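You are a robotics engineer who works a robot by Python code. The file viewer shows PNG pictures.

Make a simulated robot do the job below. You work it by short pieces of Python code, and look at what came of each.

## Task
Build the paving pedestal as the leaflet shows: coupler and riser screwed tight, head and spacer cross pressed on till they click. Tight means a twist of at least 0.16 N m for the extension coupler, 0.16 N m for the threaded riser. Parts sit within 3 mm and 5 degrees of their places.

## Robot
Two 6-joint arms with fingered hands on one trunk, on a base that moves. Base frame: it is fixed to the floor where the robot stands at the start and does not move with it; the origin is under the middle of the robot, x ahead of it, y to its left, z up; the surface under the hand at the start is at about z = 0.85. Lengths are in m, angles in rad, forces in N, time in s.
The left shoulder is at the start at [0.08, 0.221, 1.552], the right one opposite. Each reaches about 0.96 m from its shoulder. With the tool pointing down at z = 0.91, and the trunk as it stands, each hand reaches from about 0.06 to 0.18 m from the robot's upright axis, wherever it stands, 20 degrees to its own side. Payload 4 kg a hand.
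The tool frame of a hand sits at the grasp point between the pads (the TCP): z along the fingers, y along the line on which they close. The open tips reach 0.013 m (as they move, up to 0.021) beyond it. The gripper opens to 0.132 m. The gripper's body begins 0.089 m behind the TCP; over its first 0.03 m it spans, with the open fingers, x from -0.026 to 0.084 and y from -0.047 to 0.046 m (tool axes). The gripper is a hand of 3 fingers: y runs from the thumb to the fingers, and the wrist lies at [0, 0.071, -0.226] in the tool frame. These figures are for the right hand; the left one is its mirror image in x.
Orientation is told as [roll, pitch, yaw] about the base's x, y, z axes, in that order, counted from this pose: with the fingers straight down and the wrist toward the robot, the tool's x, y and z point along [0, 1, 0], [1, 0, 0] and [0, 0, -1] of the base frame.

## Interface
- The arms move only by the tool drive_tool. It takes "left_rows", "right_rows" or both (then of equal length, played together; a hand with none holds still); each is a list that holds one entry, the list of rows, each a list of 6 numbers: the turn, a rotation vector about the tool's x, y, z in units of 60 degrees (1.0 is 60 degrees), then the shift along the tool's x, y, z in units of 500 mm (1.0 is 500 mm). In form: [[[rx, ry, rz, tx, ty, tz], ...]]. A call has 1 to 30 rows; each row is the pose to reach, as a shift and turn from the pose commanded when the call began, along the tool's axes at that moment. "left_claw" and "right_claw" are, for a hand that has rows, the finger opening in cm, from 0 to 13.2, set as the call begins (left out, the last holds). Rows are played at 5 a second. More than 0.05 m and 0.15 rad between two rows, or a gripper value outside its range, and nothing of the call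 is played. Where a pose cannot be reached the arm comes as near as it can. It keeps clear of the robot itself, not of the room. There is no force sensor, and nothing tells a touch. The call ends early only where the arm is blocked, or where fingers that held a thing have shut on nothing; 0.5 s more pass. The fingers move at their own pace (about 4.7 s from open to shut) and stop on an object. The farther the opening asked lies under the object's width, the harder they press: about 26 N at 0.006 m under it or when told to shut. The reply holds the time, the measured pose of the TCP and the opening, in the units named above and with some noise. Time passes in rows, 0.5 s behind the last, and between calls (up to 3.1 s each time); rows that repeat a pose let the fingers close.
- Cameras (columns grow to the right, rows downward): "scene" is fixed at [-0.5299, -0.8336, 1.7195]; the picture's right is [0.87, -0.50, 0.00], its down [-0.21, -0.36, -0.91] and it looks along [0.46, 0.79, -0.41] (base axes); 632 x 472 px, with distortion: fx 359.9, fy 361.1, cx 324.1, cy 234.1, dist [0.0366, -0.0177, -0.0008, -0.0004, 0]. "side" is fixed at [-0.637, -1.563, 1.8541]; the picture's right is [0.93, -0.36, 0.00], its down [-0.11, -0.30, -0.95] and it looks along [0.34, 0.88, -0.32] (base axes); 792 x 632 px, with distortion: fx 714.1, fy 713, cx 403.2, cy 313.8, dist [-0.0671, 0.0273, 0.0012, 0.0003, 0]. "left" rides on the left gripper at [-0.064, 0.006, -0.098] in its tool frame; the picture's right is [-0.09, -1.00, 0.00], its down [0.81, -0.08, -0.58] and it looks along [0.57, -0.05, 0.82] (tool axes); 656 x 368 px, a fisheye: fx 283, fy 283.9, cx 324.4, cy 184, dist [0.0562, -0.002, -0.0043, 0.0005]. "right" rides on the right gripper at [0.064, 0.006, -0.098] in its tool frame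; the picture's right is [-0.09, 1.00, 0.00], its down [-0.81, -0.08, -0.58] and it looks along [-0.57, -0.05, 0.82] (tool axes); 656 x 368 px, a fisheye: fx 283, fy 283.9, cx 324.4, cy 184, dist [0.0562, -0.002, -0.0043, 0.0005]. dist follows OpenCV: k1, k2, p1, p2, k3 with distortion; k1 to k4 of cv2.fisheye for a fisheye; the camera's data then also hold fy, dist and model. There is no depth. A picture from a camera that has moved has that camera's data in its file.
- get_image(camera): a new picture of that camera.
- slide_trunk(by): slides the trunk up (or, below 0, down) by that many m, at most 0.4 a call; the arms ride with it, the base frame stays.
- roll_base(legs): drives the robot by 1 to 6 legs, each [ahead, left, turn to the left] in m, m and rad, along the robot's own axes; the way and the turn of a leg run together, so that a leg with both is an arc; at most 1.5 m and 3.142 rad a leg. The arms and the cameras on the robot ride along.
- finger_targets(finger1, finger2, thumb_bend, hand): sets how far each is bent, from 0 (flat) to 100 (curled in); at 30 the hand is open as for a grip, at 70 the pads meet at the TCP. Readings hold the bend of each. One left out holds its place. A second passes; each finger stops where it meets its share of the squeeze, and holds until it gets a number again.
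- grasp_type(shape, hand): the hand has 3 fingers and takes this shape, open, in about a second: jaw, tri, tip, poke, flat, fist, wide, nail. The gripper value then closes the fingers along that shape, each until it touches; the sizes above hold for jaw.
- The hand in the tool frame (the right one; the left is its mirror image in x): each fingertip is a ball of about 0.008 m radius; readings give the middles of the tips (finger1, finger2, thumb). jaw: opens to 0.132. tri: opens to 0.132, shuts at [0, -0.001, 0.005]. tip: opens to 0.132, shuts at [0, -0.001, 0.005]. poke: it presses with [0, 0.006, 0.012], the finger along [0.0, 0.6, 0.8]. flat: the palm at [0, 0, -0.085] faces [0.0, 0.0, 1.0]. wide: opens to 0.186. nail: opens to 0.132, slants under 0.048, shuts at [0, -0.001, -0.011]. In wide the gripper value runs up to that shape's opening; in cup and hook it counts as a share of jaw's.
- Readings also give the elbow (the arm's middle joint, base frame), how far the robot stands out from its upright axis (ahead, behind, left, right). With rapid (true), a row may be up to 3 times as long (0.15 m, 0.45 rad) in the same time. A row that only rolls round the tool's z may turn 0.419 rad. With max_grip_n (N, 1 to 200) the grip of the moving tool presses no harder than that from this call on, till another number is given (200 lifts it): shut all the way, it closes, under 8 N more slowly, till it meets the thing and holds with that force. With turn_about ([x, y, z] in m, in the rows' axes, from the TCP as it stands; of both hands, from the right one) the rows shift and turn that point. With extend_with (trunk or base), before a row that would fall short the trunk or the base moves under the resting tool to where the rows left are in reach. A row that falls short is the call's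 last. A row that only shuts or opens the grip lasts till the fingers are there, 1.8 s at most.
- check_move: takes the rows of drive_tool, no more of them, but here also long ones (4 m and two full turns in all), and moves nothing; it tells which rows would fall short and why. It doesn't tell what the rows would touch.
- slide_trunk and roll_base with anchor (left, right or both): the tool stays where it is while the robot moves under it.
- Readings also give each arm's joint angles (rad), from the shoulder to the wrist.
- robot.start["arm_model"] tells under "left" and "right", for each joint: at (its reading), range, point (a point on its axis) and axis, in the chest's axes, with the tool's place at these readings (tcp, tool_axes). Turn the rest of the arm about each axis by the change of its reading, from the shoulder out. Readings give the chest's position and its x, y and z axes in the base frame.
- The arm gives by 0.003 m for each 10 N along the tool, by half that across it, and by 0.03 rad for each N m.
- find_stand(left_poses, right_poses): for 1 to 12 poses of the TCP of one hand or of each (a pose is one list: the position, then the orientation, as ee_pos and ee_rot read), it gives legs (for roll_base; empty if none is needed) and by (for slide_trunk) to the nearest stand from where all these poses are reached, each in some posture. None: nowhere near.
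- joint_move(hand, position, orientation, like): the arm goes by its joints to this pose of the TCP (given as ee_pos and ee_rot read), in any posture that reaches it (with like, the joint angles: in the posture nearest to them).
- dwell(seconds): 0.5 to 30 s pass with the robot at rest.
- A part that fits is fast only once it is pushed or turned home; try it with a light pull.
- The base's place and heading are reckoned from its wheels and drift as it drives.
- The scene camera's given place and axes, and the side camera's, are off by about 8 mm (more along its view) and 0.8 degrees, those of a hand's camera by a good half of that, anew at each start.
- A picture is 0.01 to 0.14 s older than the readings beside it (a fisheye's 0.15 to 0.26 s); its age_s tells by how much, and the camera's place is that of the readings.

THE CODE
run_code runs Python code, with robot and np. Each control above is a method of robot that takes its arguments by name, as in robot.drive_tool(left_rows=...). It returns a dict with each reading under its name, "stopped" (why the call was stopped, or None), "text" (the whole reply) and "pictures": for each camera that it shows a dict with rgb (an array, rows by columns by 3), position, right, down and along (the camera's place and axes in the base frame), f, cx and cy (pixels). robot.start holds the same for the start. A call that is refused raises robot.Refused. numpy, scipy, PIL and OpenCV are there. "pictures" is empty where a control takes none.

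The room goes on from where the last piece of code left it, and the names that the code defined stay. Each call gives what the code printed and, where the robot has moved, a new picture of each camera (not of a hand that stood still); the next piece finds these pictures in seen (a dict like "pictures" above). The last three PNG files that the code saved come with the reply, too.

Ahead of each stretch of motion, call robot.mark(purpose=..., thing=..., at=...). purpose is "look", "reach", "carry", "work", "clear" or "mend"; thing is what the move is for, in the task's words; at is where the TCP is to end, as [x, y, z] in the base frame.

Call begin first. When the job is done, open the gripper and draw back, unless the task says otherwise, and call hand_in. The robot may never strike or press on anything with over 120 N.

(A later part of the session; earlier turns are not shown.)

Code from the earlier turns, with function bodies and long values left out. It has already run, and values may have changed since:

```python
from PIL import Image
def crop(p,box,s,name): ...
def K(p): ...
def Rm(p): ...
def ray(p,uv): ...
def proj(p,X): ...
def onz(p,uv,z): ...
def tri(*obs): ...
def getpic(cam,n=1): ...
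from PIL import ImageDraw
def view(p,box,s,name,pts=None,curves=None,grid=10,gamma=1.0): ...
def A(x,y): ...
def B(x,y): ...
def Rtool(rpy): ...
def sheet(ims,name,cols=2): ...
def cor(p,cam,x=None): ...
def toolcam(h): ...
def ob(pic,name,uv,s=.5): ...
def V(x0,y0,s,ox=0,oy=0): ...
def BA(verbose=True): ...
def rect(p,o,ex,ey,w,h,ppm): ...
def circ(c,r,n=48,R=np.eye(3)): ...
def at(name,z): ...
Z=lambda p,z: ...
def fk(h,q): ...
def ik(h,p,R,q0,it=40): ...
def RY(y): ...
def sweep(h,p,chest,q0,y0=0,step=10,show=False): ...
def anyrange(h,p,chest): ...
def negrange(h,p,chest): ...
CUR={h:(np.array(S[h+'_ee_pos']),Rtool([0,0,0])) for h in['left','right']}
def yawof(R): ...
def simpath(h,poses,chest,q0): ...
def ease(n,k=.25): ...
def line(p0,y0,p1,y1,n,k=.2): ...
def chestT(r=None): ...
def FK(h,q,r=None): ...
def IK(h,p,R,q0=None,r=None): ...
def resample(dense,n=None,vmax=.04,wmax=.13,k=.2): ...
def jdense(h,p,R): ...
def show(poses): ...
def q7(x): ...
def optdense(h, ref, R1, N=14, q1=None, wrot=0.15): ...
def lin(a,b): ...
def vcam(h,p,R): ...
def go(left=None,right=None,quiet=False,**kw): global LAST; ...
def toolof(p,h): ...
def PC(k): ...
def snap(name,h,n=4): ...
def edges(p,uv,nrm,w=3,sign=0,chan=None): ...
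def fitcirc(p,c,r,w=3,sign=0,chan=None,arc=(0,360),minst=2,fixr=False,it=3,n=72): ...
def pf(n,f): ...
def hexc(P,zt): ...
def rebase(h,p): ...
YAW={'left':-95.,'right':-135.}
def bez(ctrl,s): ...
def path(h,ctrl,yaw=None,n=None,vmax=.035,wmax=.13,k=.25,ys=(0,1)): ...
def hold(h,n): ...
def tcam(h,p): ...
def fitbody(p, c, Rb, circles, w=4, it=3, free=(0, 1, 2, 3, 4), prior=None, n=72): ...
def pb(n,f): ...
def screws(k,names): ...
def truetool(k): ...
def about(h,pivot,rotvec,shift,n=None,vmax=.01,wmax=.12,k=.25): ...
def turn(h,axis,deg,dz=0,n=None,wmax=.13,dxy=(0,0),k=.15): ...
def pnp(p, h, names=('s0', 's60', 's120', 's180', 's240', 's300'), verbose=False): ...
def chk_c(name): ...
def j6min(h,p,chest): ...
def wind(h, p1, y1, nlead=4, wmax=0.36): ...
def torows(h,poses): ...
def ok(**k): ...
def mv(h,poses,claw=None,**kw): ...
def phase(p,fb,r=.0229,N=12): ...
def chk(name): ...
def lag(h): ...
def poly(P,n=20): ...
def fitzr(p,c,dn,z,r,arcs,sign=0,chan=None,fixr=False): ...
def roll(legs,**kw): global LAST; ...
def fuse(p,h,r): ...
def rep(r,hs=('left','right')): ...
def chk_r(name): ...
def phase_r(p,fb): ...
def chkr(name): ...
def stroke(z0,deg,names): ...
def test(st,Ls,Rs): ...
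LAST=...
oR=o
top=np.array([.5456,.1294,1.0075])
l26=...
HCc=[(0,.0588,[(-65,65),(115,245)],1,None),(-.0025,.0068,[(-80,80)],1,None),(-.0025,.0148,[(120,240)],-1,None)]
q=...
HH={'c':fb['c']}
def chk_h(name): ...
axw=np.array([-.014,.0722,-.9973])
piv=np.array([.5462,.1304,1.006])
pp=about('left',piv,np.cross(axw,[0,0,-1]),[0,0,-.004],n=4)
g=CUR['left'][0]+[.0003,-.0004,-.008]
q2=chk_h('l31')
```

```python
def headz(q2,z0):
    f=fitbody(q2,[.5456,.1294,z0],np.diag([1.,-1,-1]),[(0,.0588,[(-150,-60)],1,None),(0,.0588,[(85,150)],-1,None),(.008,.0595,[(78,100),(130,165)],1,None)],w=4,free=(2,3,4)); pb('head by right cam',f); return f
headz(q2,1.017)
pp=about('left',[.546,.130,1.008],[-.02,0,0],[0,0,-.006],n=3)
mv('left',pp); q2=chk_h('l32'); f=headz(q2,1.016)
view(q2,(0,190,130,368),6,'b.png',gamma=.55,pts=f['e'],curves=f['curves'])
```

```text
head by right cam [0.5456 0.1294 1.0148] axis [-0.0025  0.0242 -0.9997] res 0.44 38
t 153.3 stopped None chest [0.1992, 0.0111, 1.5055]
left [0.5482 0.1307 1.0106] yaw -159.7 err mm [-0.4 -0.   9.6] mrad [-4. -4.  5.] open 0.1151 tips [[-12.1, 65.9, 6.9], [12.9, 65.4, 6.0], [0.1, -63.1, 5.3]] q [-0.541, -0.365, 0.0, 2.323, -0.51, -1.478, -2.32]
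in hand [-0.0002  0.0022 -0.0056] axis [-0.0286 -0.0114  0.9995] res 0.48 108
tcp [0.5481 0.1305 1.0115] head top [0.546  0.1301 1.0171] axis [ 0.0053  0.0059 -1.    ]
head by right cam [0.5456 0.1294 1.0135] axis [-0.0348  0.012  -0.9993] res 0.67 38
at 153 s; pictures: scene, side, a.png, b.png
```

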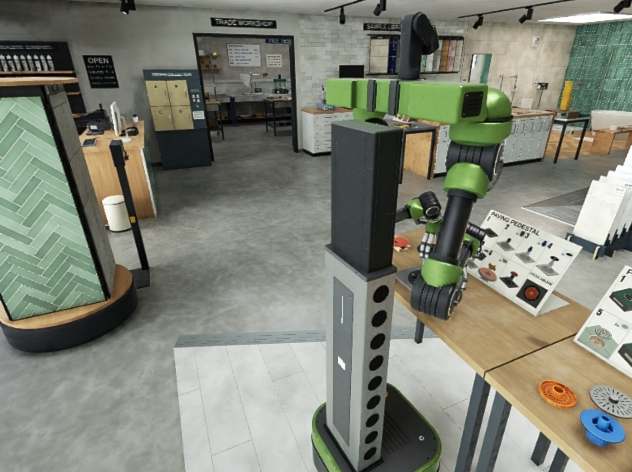

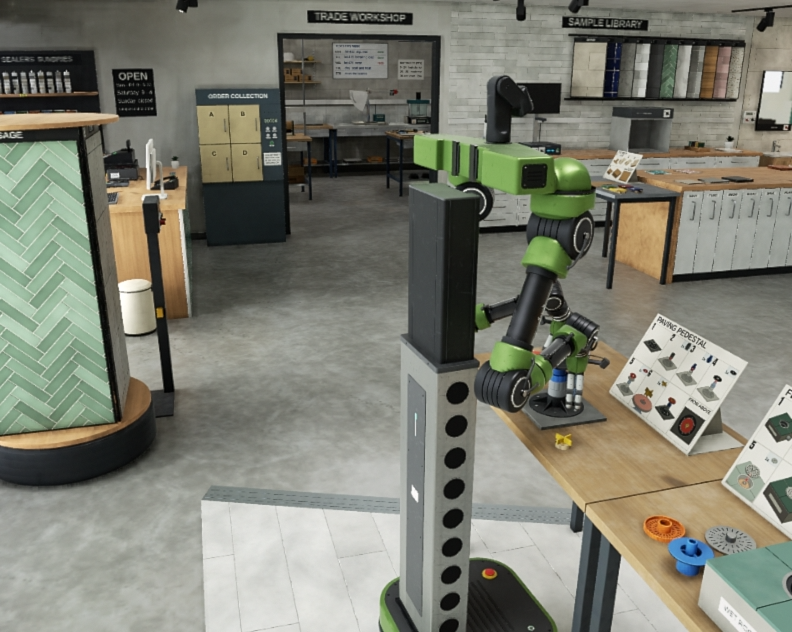

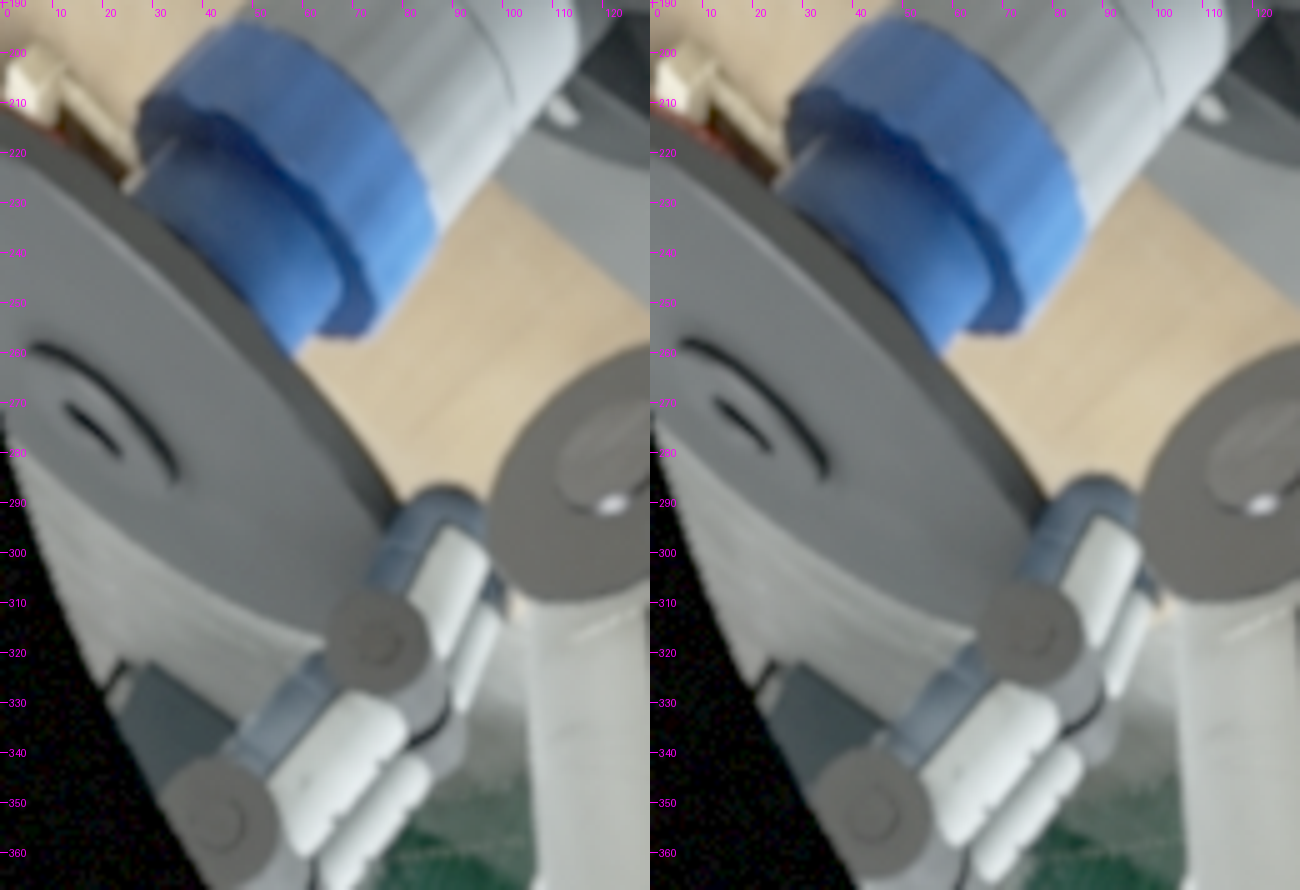

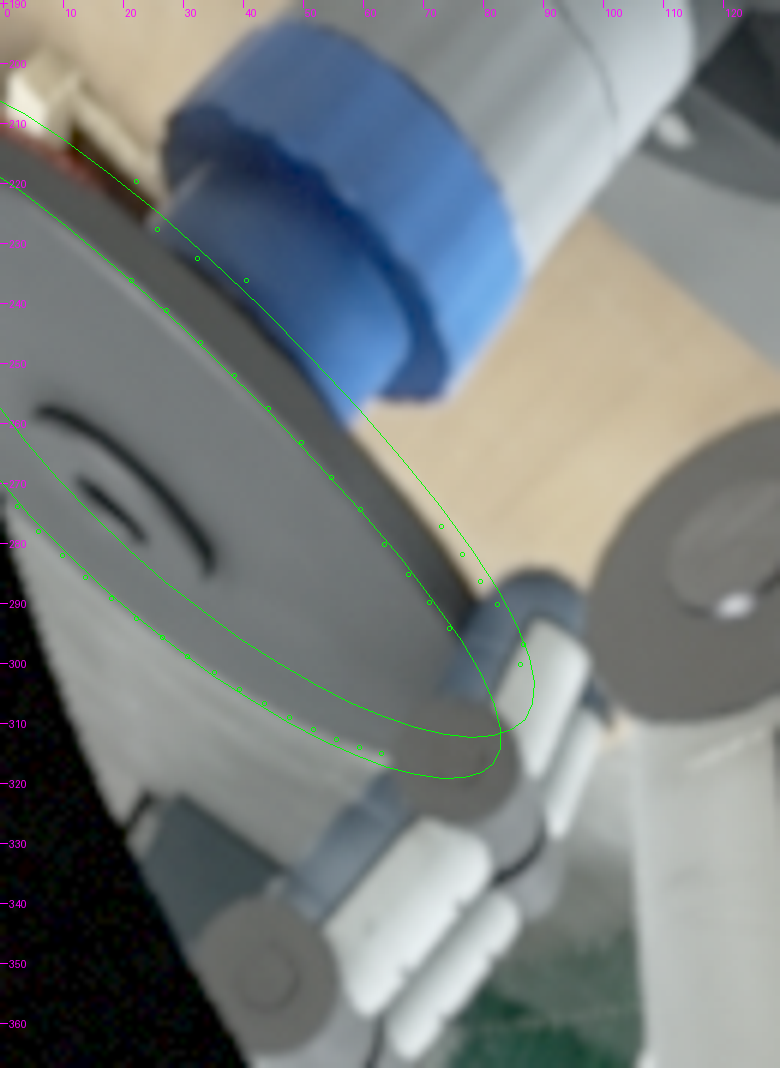

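```python
qa=q2
pp=about('left',[0,0,0],[0,0,0],[0,0,.0145],n=4); mv('left',pp); q2=chk_h('l33'); qb=q2
def boss(qq,z0):
    f=fitbody(qq,[.5456,.1294,z0],np.diag([1.,-1,-1]),[(0,.0148,[(70,160)],-1,None)],w=3,free=(2,)); g=fitbody(qq,f['c']-[0,0,.002],np.diag([1.,-1,-1]),[(0,.0148,[(70,160)],1,None)],w=2,free=(2,)); return f['c'][2].round(4),g['c'][2].round(4)
print('boss top, foot: pressed',boss(qa,1.017),'pulled',boss(qb,1.017),'hover',boss(q,1.04))
f=fitbody(oR[4],top,np.diag([1.,-1,-1]),[(0,.0192,[(70,160)],-1,None),(0,.0192,[(-120,-20)],0,None)],w=3,free=(2,)); pb('post',f)
Tc=tcam('left',l26); fb=fitbody(Tc,[0,.001,-.002],np.eye(3),HCc,w=6)
view(Tc,(280,135,385,225),11,'b.png',gamma=.55,curves=[proj(Tc,circ(fb['c']+[0,0,z],r)) for z,r in((-.0025,.0068),(.006,.0062),(-.0025,.0148),(0,.0148))])
```

```text
t 154.5 stopped None chest [0.2011, 0.0123, 1.5055]
left [0.5468 0.1311 1.0122] yaw -159.9 err mm [-1.8  0.4 -3.3] mrad [-1.  1.  3.] open 0.115 tips [[-12.1, 65.9, 6.9], [12.9, 65.4, 6.0], [0.1, -63.1, 5.3]] q [-0.545, -0.361, 0.0, 2.332, -0.511, -1.494, -2.325]
in hand [-0.      0.0021 -0.0042] axis [-0.0288 -0.0146  0.9995] res 0.33 108
tcp [0.5472 0.1304 1.0134] head top [0.5452 0.1298 1.0177] axis [ 0.0025  0.0104 -0.9999]
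boss top, foot: pressed (np.float64(1.0175), np.float64(1.0147)) pulled (np.float64(1.0177), np.float64(1.015)) hover (np.float64(1.0412), np.float64(1.0381))
post [0.5456 0.1294 1.0081] axis [ 0.  0. -1.] res 0.17 33
at 154 s; pictures: scene, side, a.png, b.png
```

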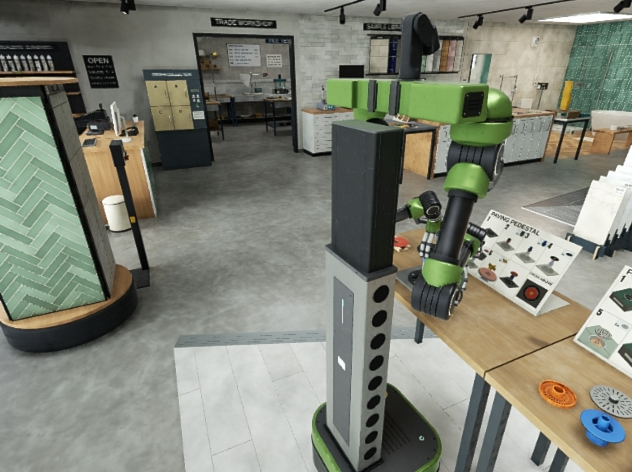

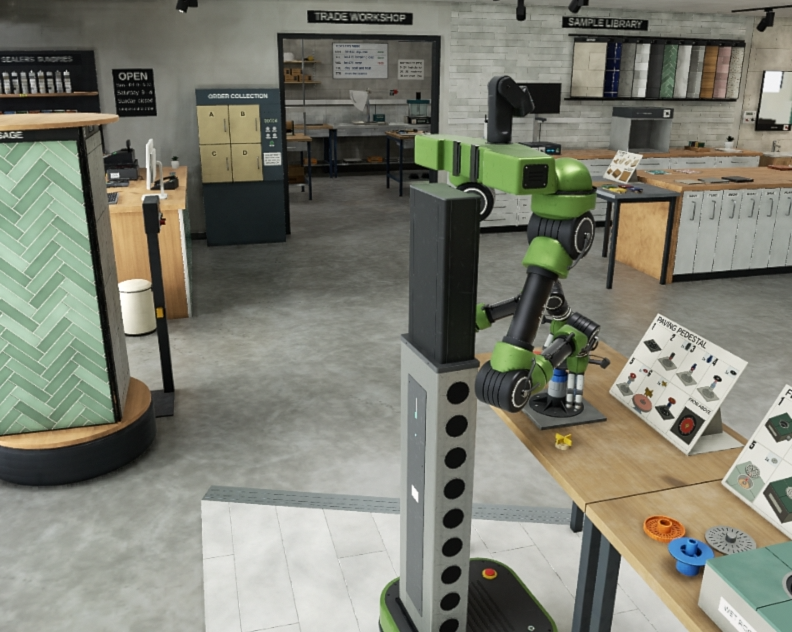

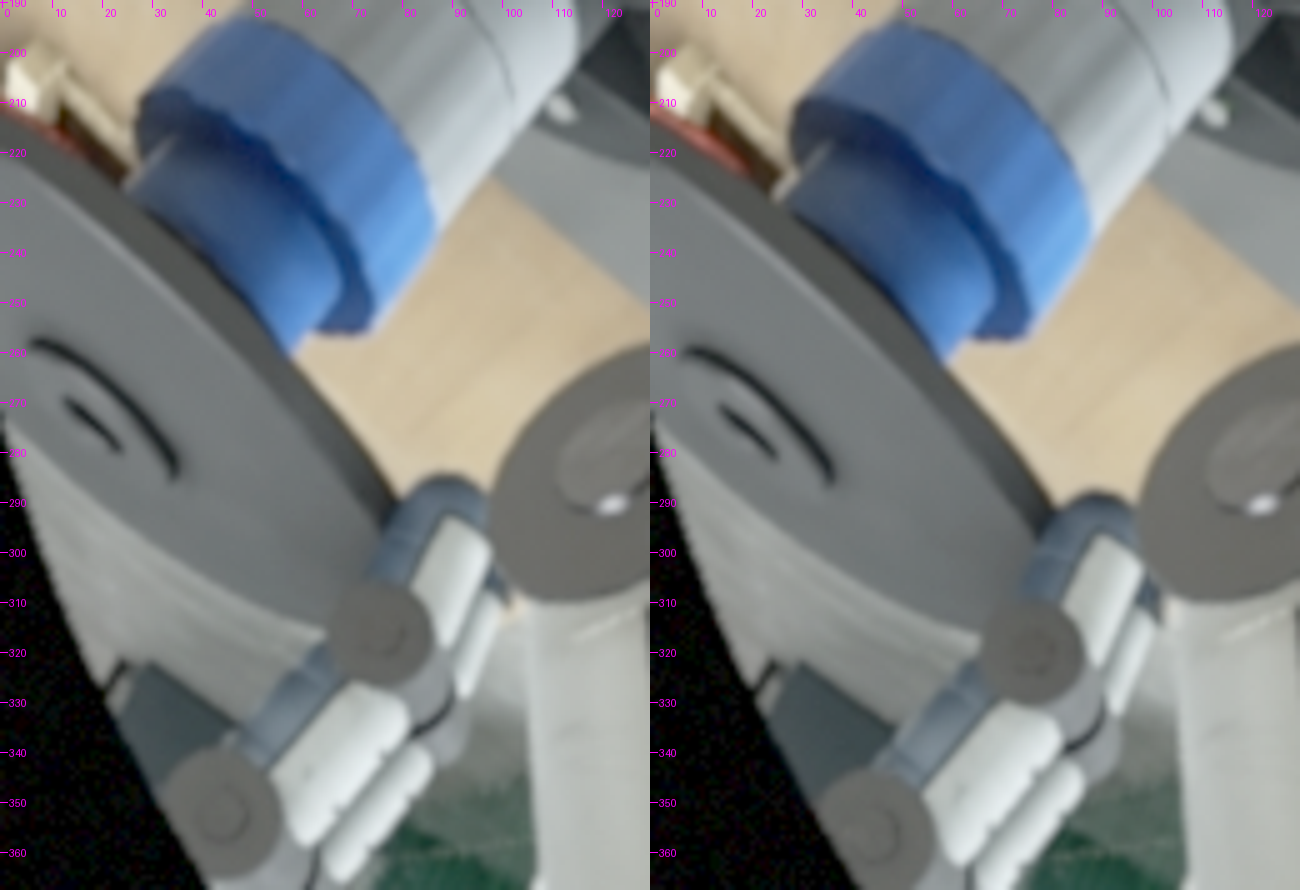

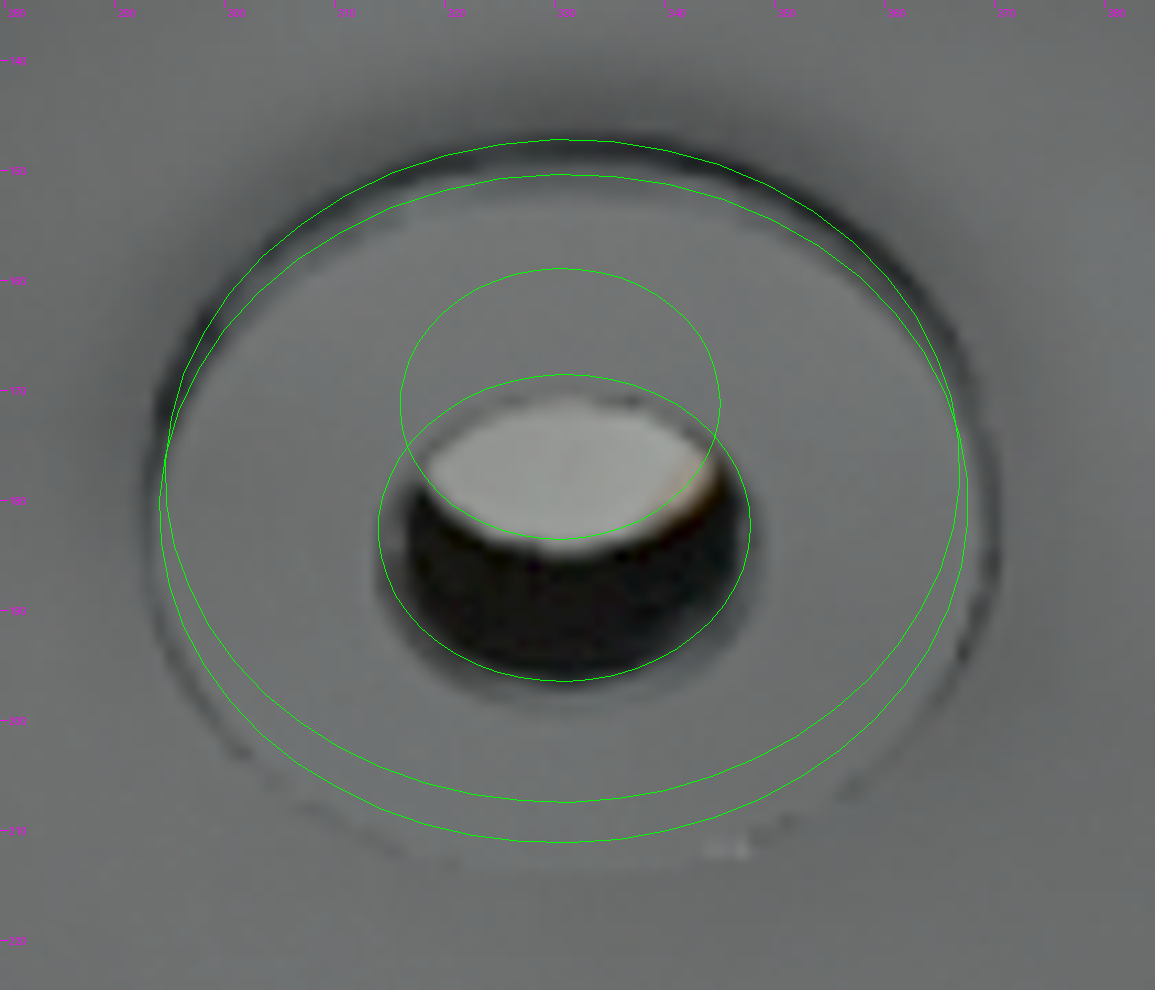

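```python
rd=np.array([.6724,.4802,.871])
def topview(p,c,half,z,ppm,gamma=1):
    im=Image.fromarray(rect(p,np.array([c[0]-half,c[1]-half,z]),np.array([1.,0,0]),np.array([0,1.,0]),2*half,2*half,ppm)); d=ImageDraw.Draw(im); n=int(half*100)
    for i in range(-n,n+1):
        u=(half+i*.01)*ppm; d.line([u,0,u,6],fill=(255,0,255)); d.text((u-6,8),str(i*10),fill=(255,0,255)); d.line([0,u,6,u],fill=(255,0,255)); d.text((8,u-5),str(-i*10),fill=(255,0,255))
    return im
sheet([topview(PC('l19'),rd,.1,.868,3200),topview(PC('l1'),rd,.1,.868,3200),topview(PC('l21'),rd,.1,.868,3200),view(PC('l2'),(310,255,480,360),3.7,None,curves=[proj(PC('l2'),circ(Z(rd,z),.059)) for z in(.871,.868)])],'a.png')
for z in(.874,.89,.91,.95,1.0): print(z,negrange('left',Z(rd,z),np.array(LAST['chest position'])))
```

```text
0.874 (-140, -10)
0.89 (-140, -20)
0.91 (-140, -30)
0.95 (-140, -40)
1.0 (-140, -50)
at 154 s; pictures: a.png
```

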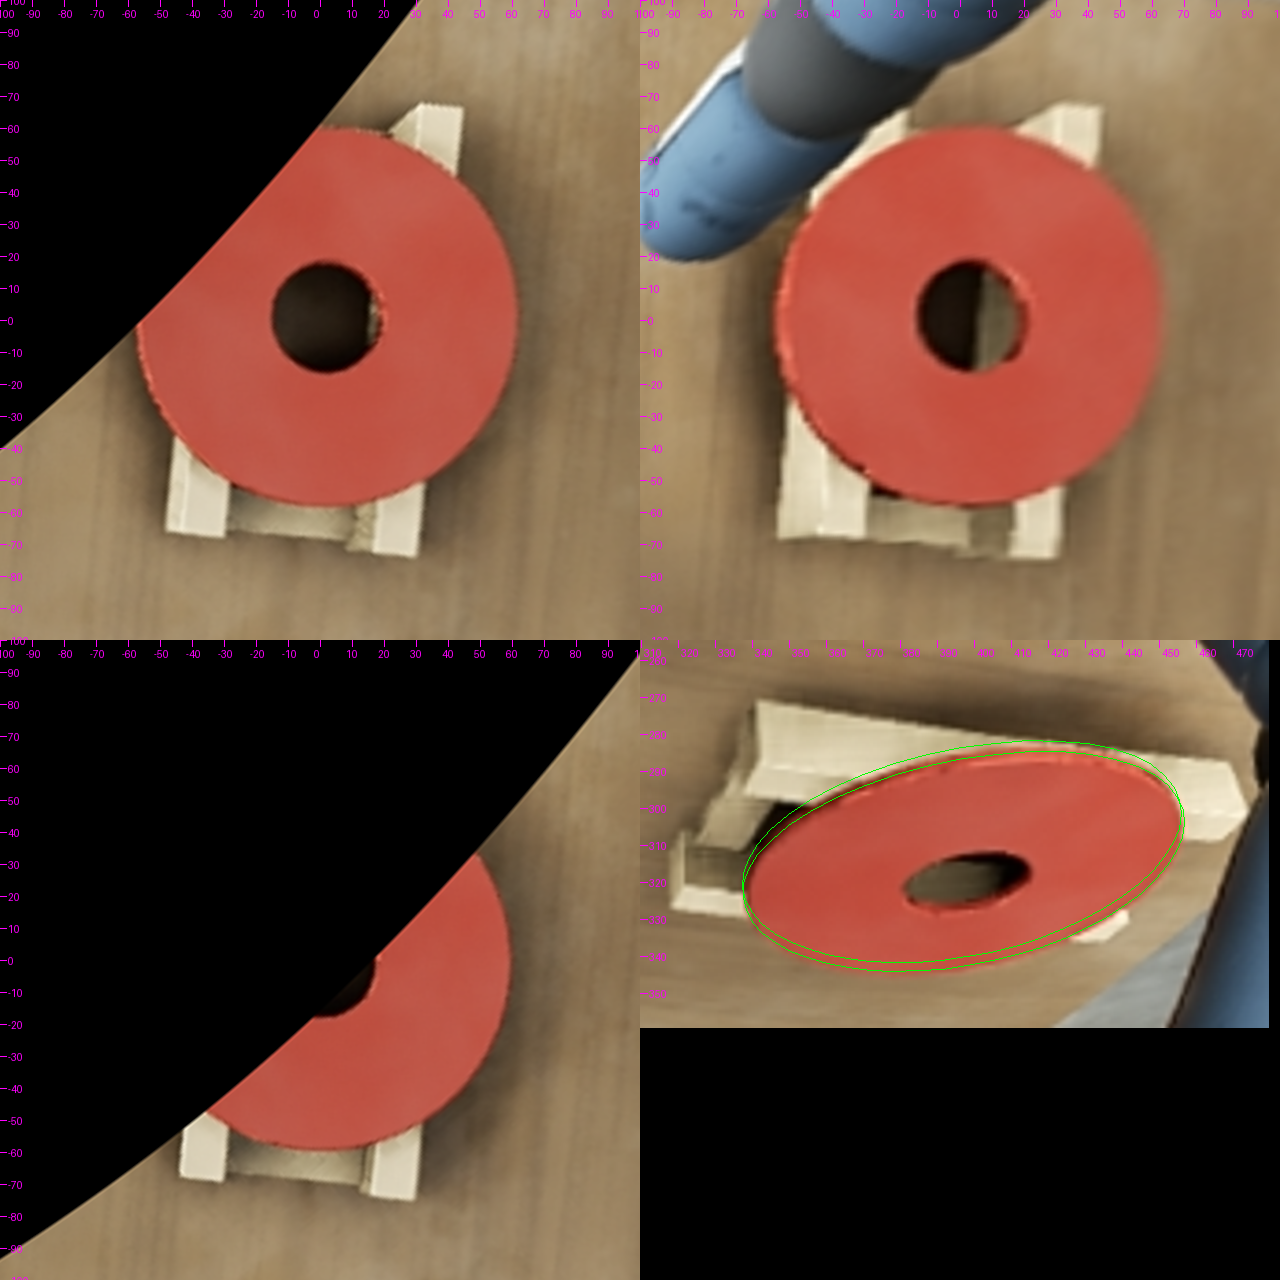

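```python
g=CUR['left'][0]-[0,0,.002]; robot.mark(purpose='clear',thing='head',at=Z(g,1.05).tolist())
mv('left',[(g,RY(-160))]*4,claw=13.2); YAW['left']=-160.
q2=chk_h('l34'); HEADCMD=CUR['left'][0]+RY(-160)@HH['c']; print('head top in command frame',HEADCMD,boss(q2,1.017))
p0=CUR['left'][0]; g=Z(rd,.925)+[.001,0,0]
pp=path('left',[Z(p0,1.08),Z(p0,1.09),(.60,.30,1.07),Z(g,1.02),g],-95.5,vmax=.038,ys=(.12,.95)); show(pp)
if LAST['left_opening']>.128 and ok(left=pp):
    robot.mark(purpose='reach',thing='red shim',at=Z(rd,.876).tolist()); mv('left',pp)
    l35=snap('l35','left'); L=PC('l35'); print(l35['tcp'][0])
    for z in(.869,.871,.873): pf('red',fitcirc(L,Z(rd,z),.059,sign=-1,chan=[1,-1,0],w=7))
    for k in('l1','l19','l21'): pf(k,fitcirc(PC(k),rd,.059,sign=-1,chan=[1,-1,0],w=4,arc=(-110,80) if k!='l21' else (-130,20)))
    topview(L,rd,.1,.868,4500).save('b.png')
```

```text
t 155.6 stopped None chest [0.2008, 0.012, 1.5058]
left [0.5472 0.1312 1.0126] yaw -159.8 err mm [-1.4  0.5 -0.9] mrad [-1.  2.  4.] open 0.1317 tips [[-11.5, 74.3, 4.7], [12.0, 72.8, 4.8], [-0.3, -75.1, 3.6]] q [-0.559, -0.354, 0.0, 2.327, -0.532, -1.506, -2.323]
in hand [-0.0003  0.0027 -0.0036] axis [-0.0111 -0.008   0.9999] res 0.37 108
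tcp [0.5482 0.131  1.0134] head top [0.5456 0.1303 1.017 ] axis [ 0.0022  0.0114 -0.9999]
head top in command frame [0.546  0.1301 1.0171] (np.float64(1.0178), np.float64(1.0151))
[0.549 0.131 1.024] [   0.    0. -160.]
[0.549 0.133 1.043] [   0.    0. -160.]
[0.554 0.148 1.064] [   0.    0. -157.]
[0.563 0.175 1.07 ] [   0.    0. -149.]
[0.572 0.203 1.07 ] [   0.    0. -142.]
[0.583 0.235 1.066] [   0.    0. -135.]
[0.595 0.269 1.06 ] [   0.    0. -128.]
[0.607 0.302 1.052] [   0.    0. -121.]
[0.619 0.336 1.042] [   0.    0. -115.]
[0.631 0.368 1.03 ] [   0.    0. -109.]
[0.643 0.4   1.016] [   0.    0. -104.]
[0.654 0.43  0.998] [   0.    0. -100.]
[0.664 0.457 0.976] [  0.   0. -97.]
[0.671 0.473 0.953] [  0.   0. -96.]
[0.673 0.479 0.935] [  0.   0. -95.]
[0.673 0.48  0.925] [  0.   0. -95.]
t 159.8 stopped None chest [0.2023, 0.0113, 1.5054]
left [0.6713 0.4789 0.9223] yaw -95.5 err mm [-2.1 -1.3 -2.7] mrad [-3. -1.  1.] open 0.1319 tips [[-12.3, 73.9, 6.4], [11.4, 73.9, 5.0], [-0.3, -75.1, 3.6]] q [0.438, 0.105, 0.0, 1.614, -0.599, -1.36, -2.082]
[0.6713 0.4796 0.9232]
red [0.6726 0.4787 0.869 ] r 0.0595 res 0.10 72
red [0.6717 0.4787 0.871 ] r 0.0587 res 0.10 72
red [0.6709 0.4786 0.873 ] r 0.0579 res 0.10 72
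l1 [0.6731 0.4802 0.871 ] r 0.0584 res 0.13 38
l19 [0.673  0.4805 0.871 ] r 0.0587 res 0.07 38
l21 [0.6723 0.479  0.871 ] r 0.0584 res 0.07 30
at 160 s; pictures: scene, left, side, a.png, b.png
```

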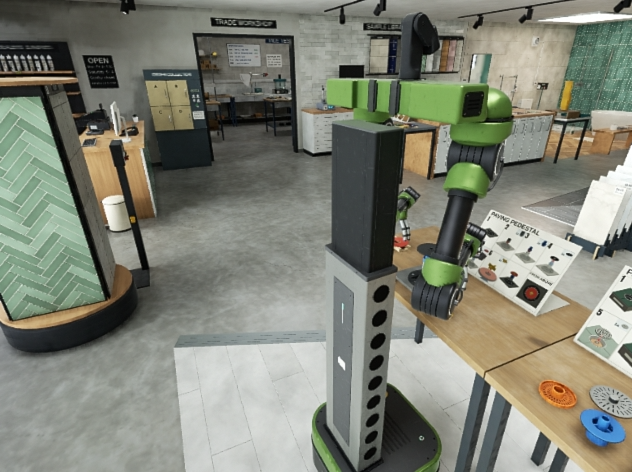

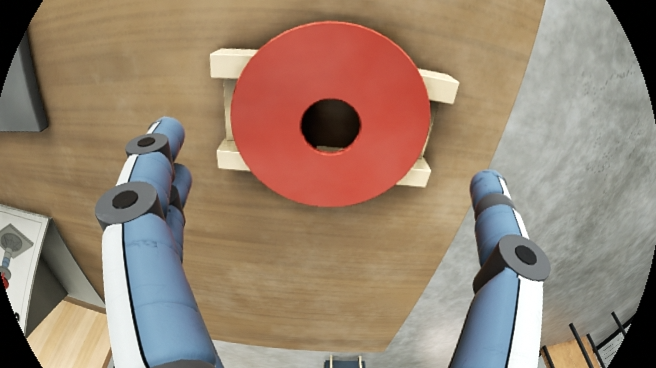

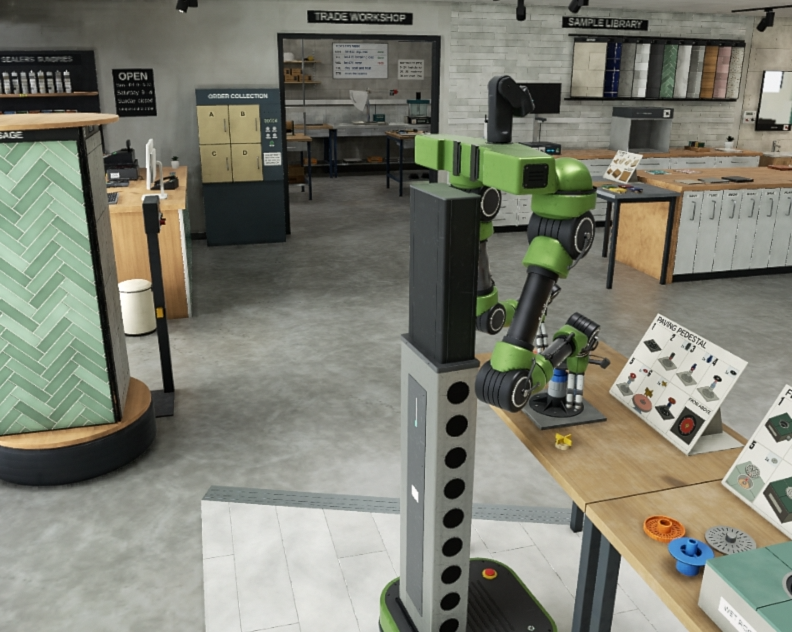

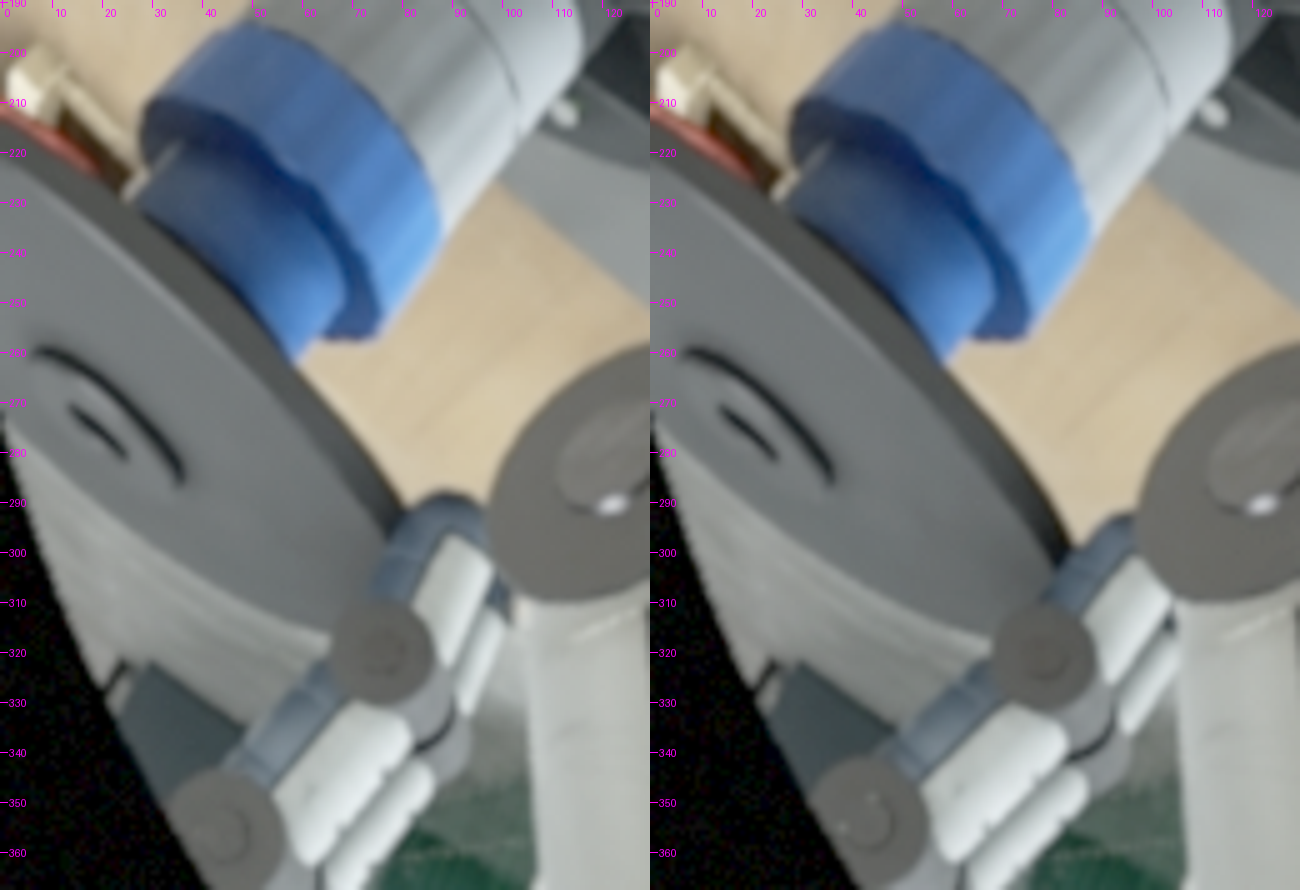

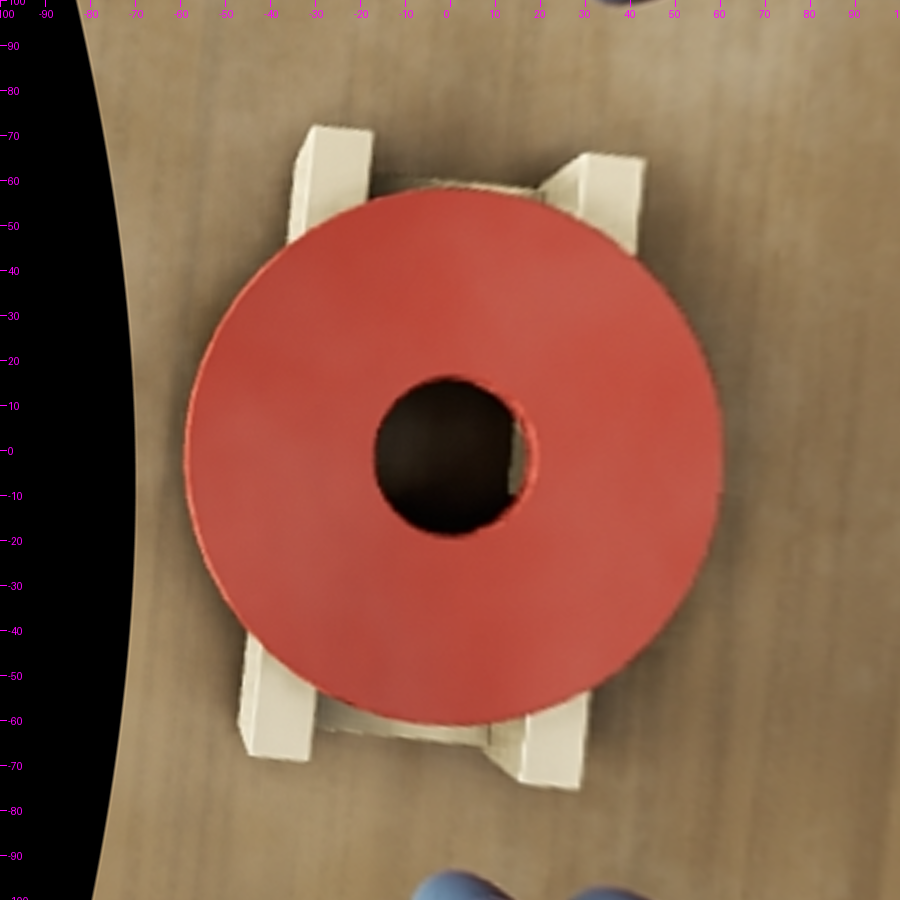

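```python
f=fitcirc(L,rd,.059,sign=-1,chan=[1,-1,0],w=4); e=l35['tcp'][0]-CUR['left'][0]
g=Z(f['c'],.8757)-e-RY(-95.5)@[0,.0008,0]
pp=path('left',[Z(g,.91),Z(g,.895),g],vmax=.012); mv('left',pp)
l36=snap('l36','left')
SC=[(0,.0587,[(-65,65),(118,242)],-1,[1,-1,0]),(0,.0172,[(100,260)],1,[1,-1,0])]
fb=fitbody(tcam('left',l36),[0,.001,.005],np.eye(3),SC,w=7); pb('shim',fb)
view(l36,(120,0,540,300),3,'a.png',pts=fb['e'],grid=20)
```

```text
t 161.3 stopped None chest [0.2024, 0.0114, 1.5054]
left [0.6723 0.4814 0.8768] yaw -95.5 err mm [-1.7  1.4 -0.7] mrad [-3. -1.  1.] open 0.1319 tips [[-12.3, 73.9, 6.4], [11.4, 73.9, 5.0], [-0.3, -75.1, 3.6]] q [0.438, 0.112, 0.0, 1.471, -0.62, -1.248, -2.002]
shim [0.0008 0.001  0.0086] axis [ 0.0051 -0.0035  1.    ] res 0.09 82
at 161 s; pictures: scene, left, side, a.png
```

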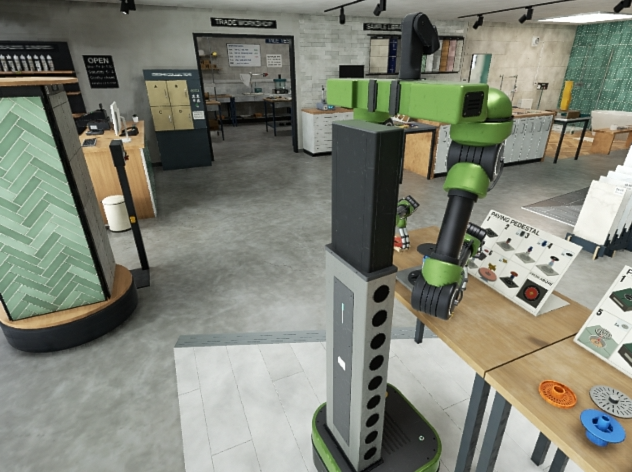

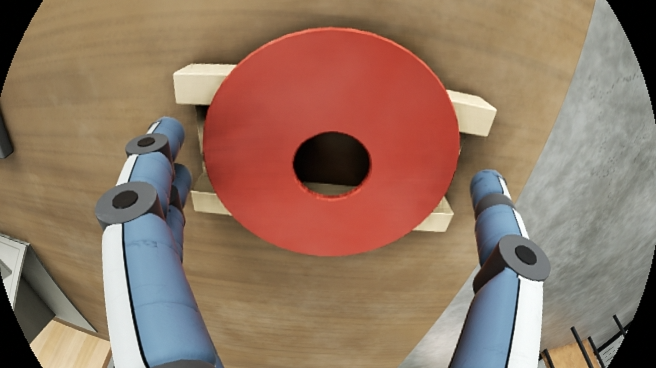

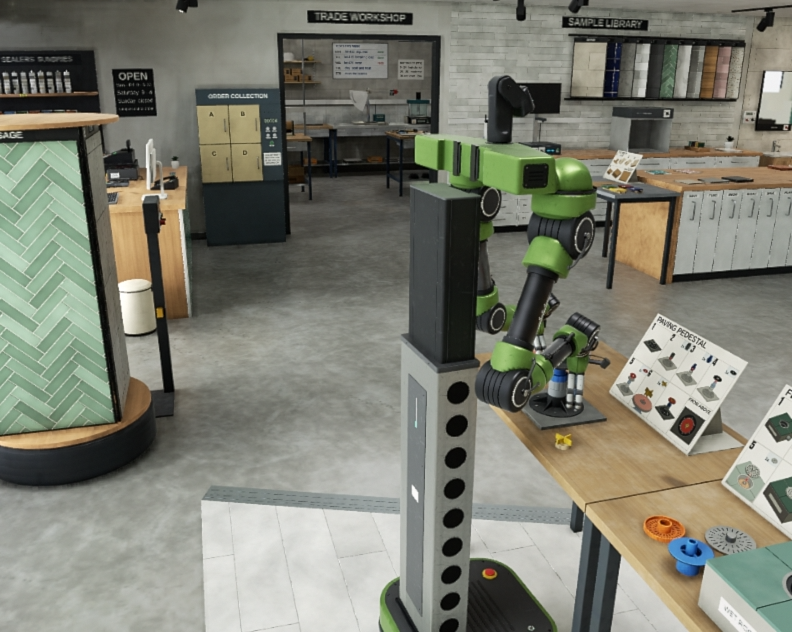

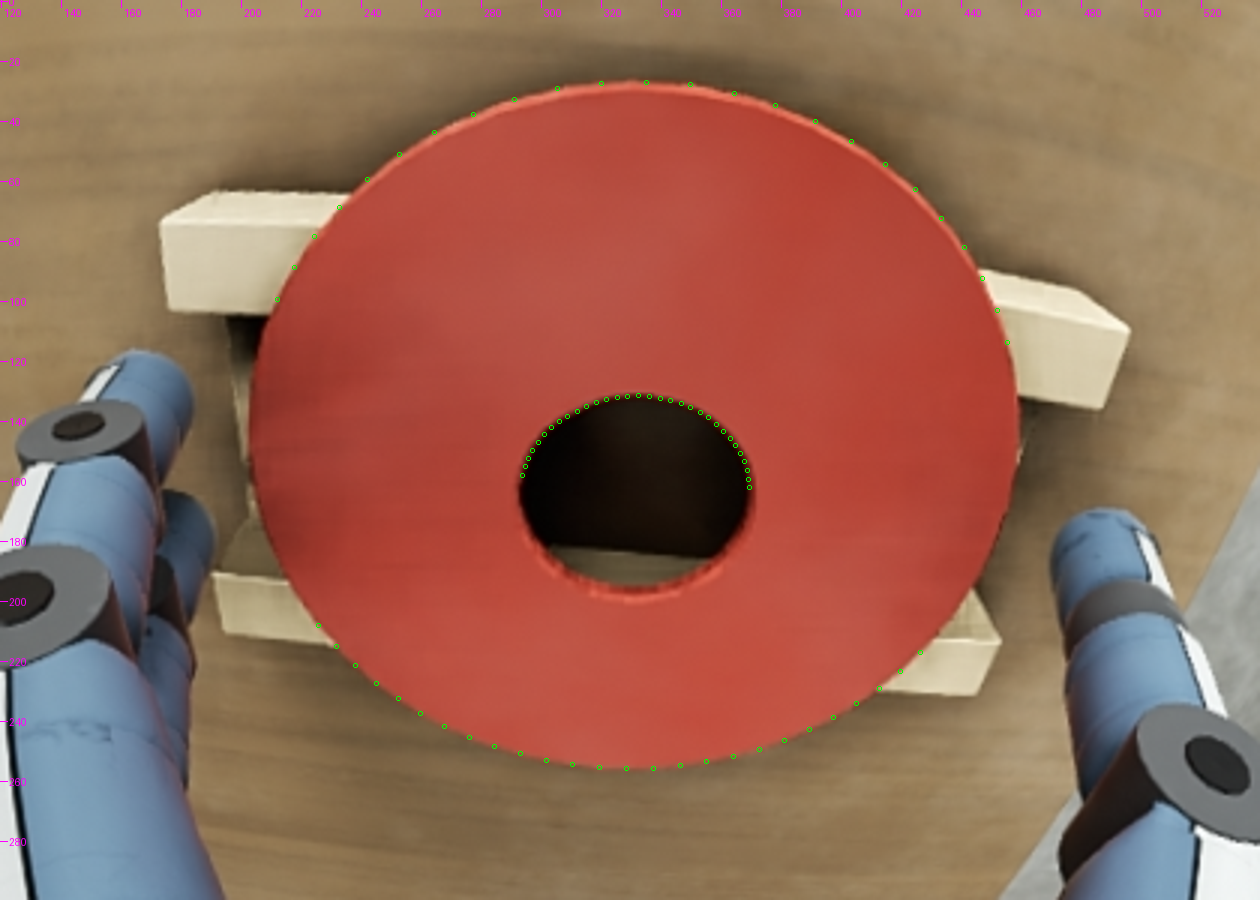

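```python
g=CUR['left'][0]+[.0005,0,-.003]
mv('left',[(g,CUR['left'][1])]*7,claw=10.5,max_grip_n=7)
l37=snap('l37','left'); fb=fitbody(tcam('left',l37),[0,.001,.005],np.eye(3),SC,w=7); pb('shim',fb)
```

```text
t 162.7 stopped None chest [0.2024, 0.0114, 1.5053]
left [0.673  0.4799 0.8737] yaw -95.5 err mm [-1.5 -0.1 -0.8] mrad [-3. -1.  1.] open 0.1144 tips [[-12.1, 63.5, 5.8], [11.9, 63.8, 5.8], [0.3, -62.5, 5.6]] q [0.436, 0.112, 0.0, 1.461, -0.621, -1.241, -1.995]
shim [-0.0006  0.0014  0.002 ] axis [0.003  0.0025 1.    ] res 0.09 82
at 163 s; pictures: scene, left, side
```

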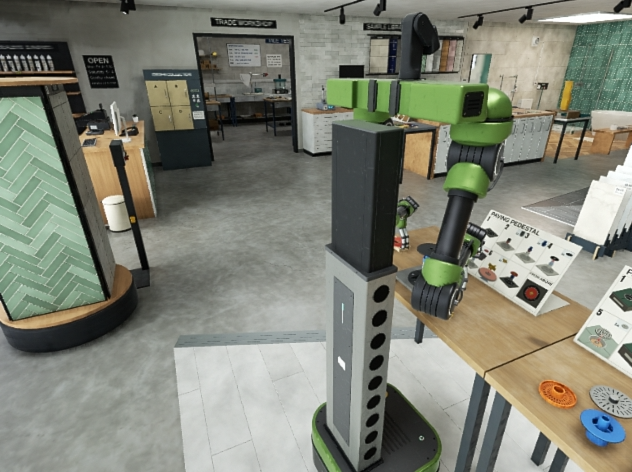

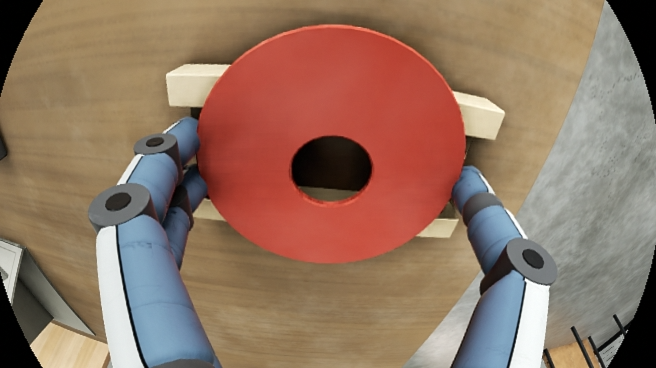

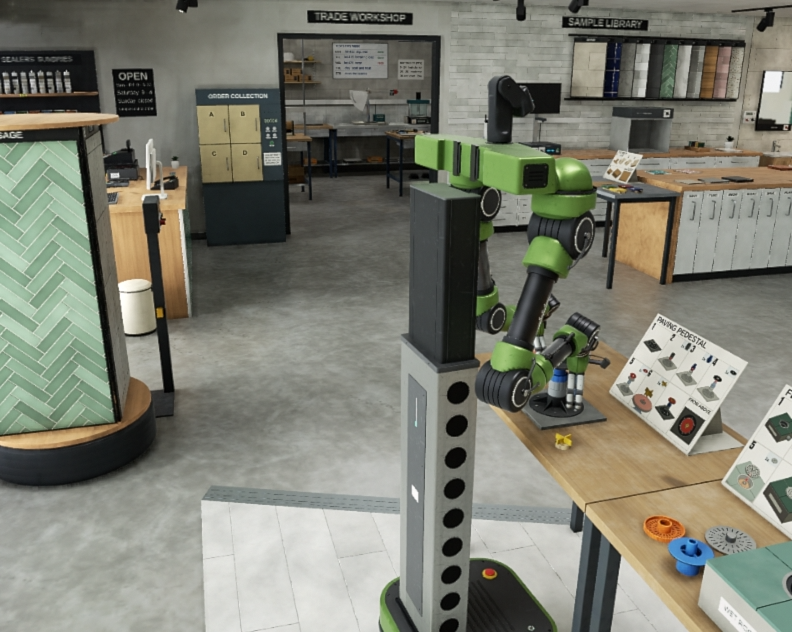

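```python
p0=CUR['left'][0]; g=Z(HEADCMD-RY(-160)@fb['c'],1.04)
pp=path('left',[Z(p0,.96),Z(p0,1.04),(.60,.30,1.07),Z(g,1.08),Z(g,1.06),g],-160,vmax=.034,ys=(.1,.85)); show(pp)
if ok(left=pp):
    robot.mark(purpose='carry',thing='red shim',at=Z(g,1.025).tolist()); mv('left',pp)
    l38=snap('l38','left'); Tc=tcam('left',l38); fb=fitbody(Tc,fb['c'],np.eye(3),SC,w=7); pb('shim',fb); a,R=l38['tcp']; print('shim world',a+R@fb['c'])
    ht=R.T@(np.array([.5456,.1301,1.017])-a); print('head in tool',ht)
    view(Tc,(180,0,490,280),4,'a.png',gamma=.6,grid=20,curves=[proj(Tc,circ(ht+[0,0,z],r)) for z,r in((0,.0588),(-.003,.0152),(-.003,.0066))])
    q2=dict(q); q2['rgb']=getpic('right',4)['rgb']; view(q2,(0,190,130,368),6,'b.png',gamma=.55,curves=[proj(q2,circ(a+R@fb['c'],r)) for r in(.0587,.0172)])
```

```text
[0.674 0.48  0.883] [  0.   0. -95.]
[0.674 0.48  0.899] [  0.   0. -95.]
[0.673 0.477 0.922] [  0.   0. -96.]
[0.67  0.469 0.951] [  0.   0. -97.]
[0.663 0.452 0.978] [   0.    0. -100.]
[0.654 0.429 0.999] [   0.    0. -105.]
[0.644 0.403 1.016] [   0.    0. -111.]
[0.634 0.374 1.029] [   0.    0. -117.]
[0.623 0.345 1.04 ] [   0.    0. -123.]
[0.612 0.316 1.048] [   0.    0. -129.]
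[0.601 0.285 1.054] [   0.    0. -135.]
[0.59  0.255 1.059] [   0.    0. -140.]
[0.579 0.224 1.062] [   0.    0. -146.]
[0.568 0.193 1.064] [   0.    0. -152.]
[0.559 0.164 1.062] [   0.    0. -157.]
[0.552 0.143 1.058] [   0.    0. -160.]
[0.548 0.131 1.048] [   0.    0. -160.]
[0.547 0.13  1.04 ] [   0.    0. -160.]
t 167.6 stopped None chest [0.2008, 0.0119, 1.5043]
left [0.5463 0.1301 1.0393] yaw -159.9 err mm [-1.2  0.  -0.7] mrad [-3.  3.  3.] open 0.1144 tips [[-12.1, 63.5, 5.8], [11.9, 63.8, 5.8], [0.3, -62.5, 5.6]] q [-0.562, -0.33, 0.0, 2.389, -0.531, -1.585, -2.365]
shim [-0.0006  0.0014  0.002 ] axis [-0.0034  0.002   1.    ] res 0.17 82
shim world [0.5448 0.1296 1.0382]
head in tool [-0.0008  0.0004  0.0232]
at 168 s; pictures: scene, left, side, a.png, b.png
```

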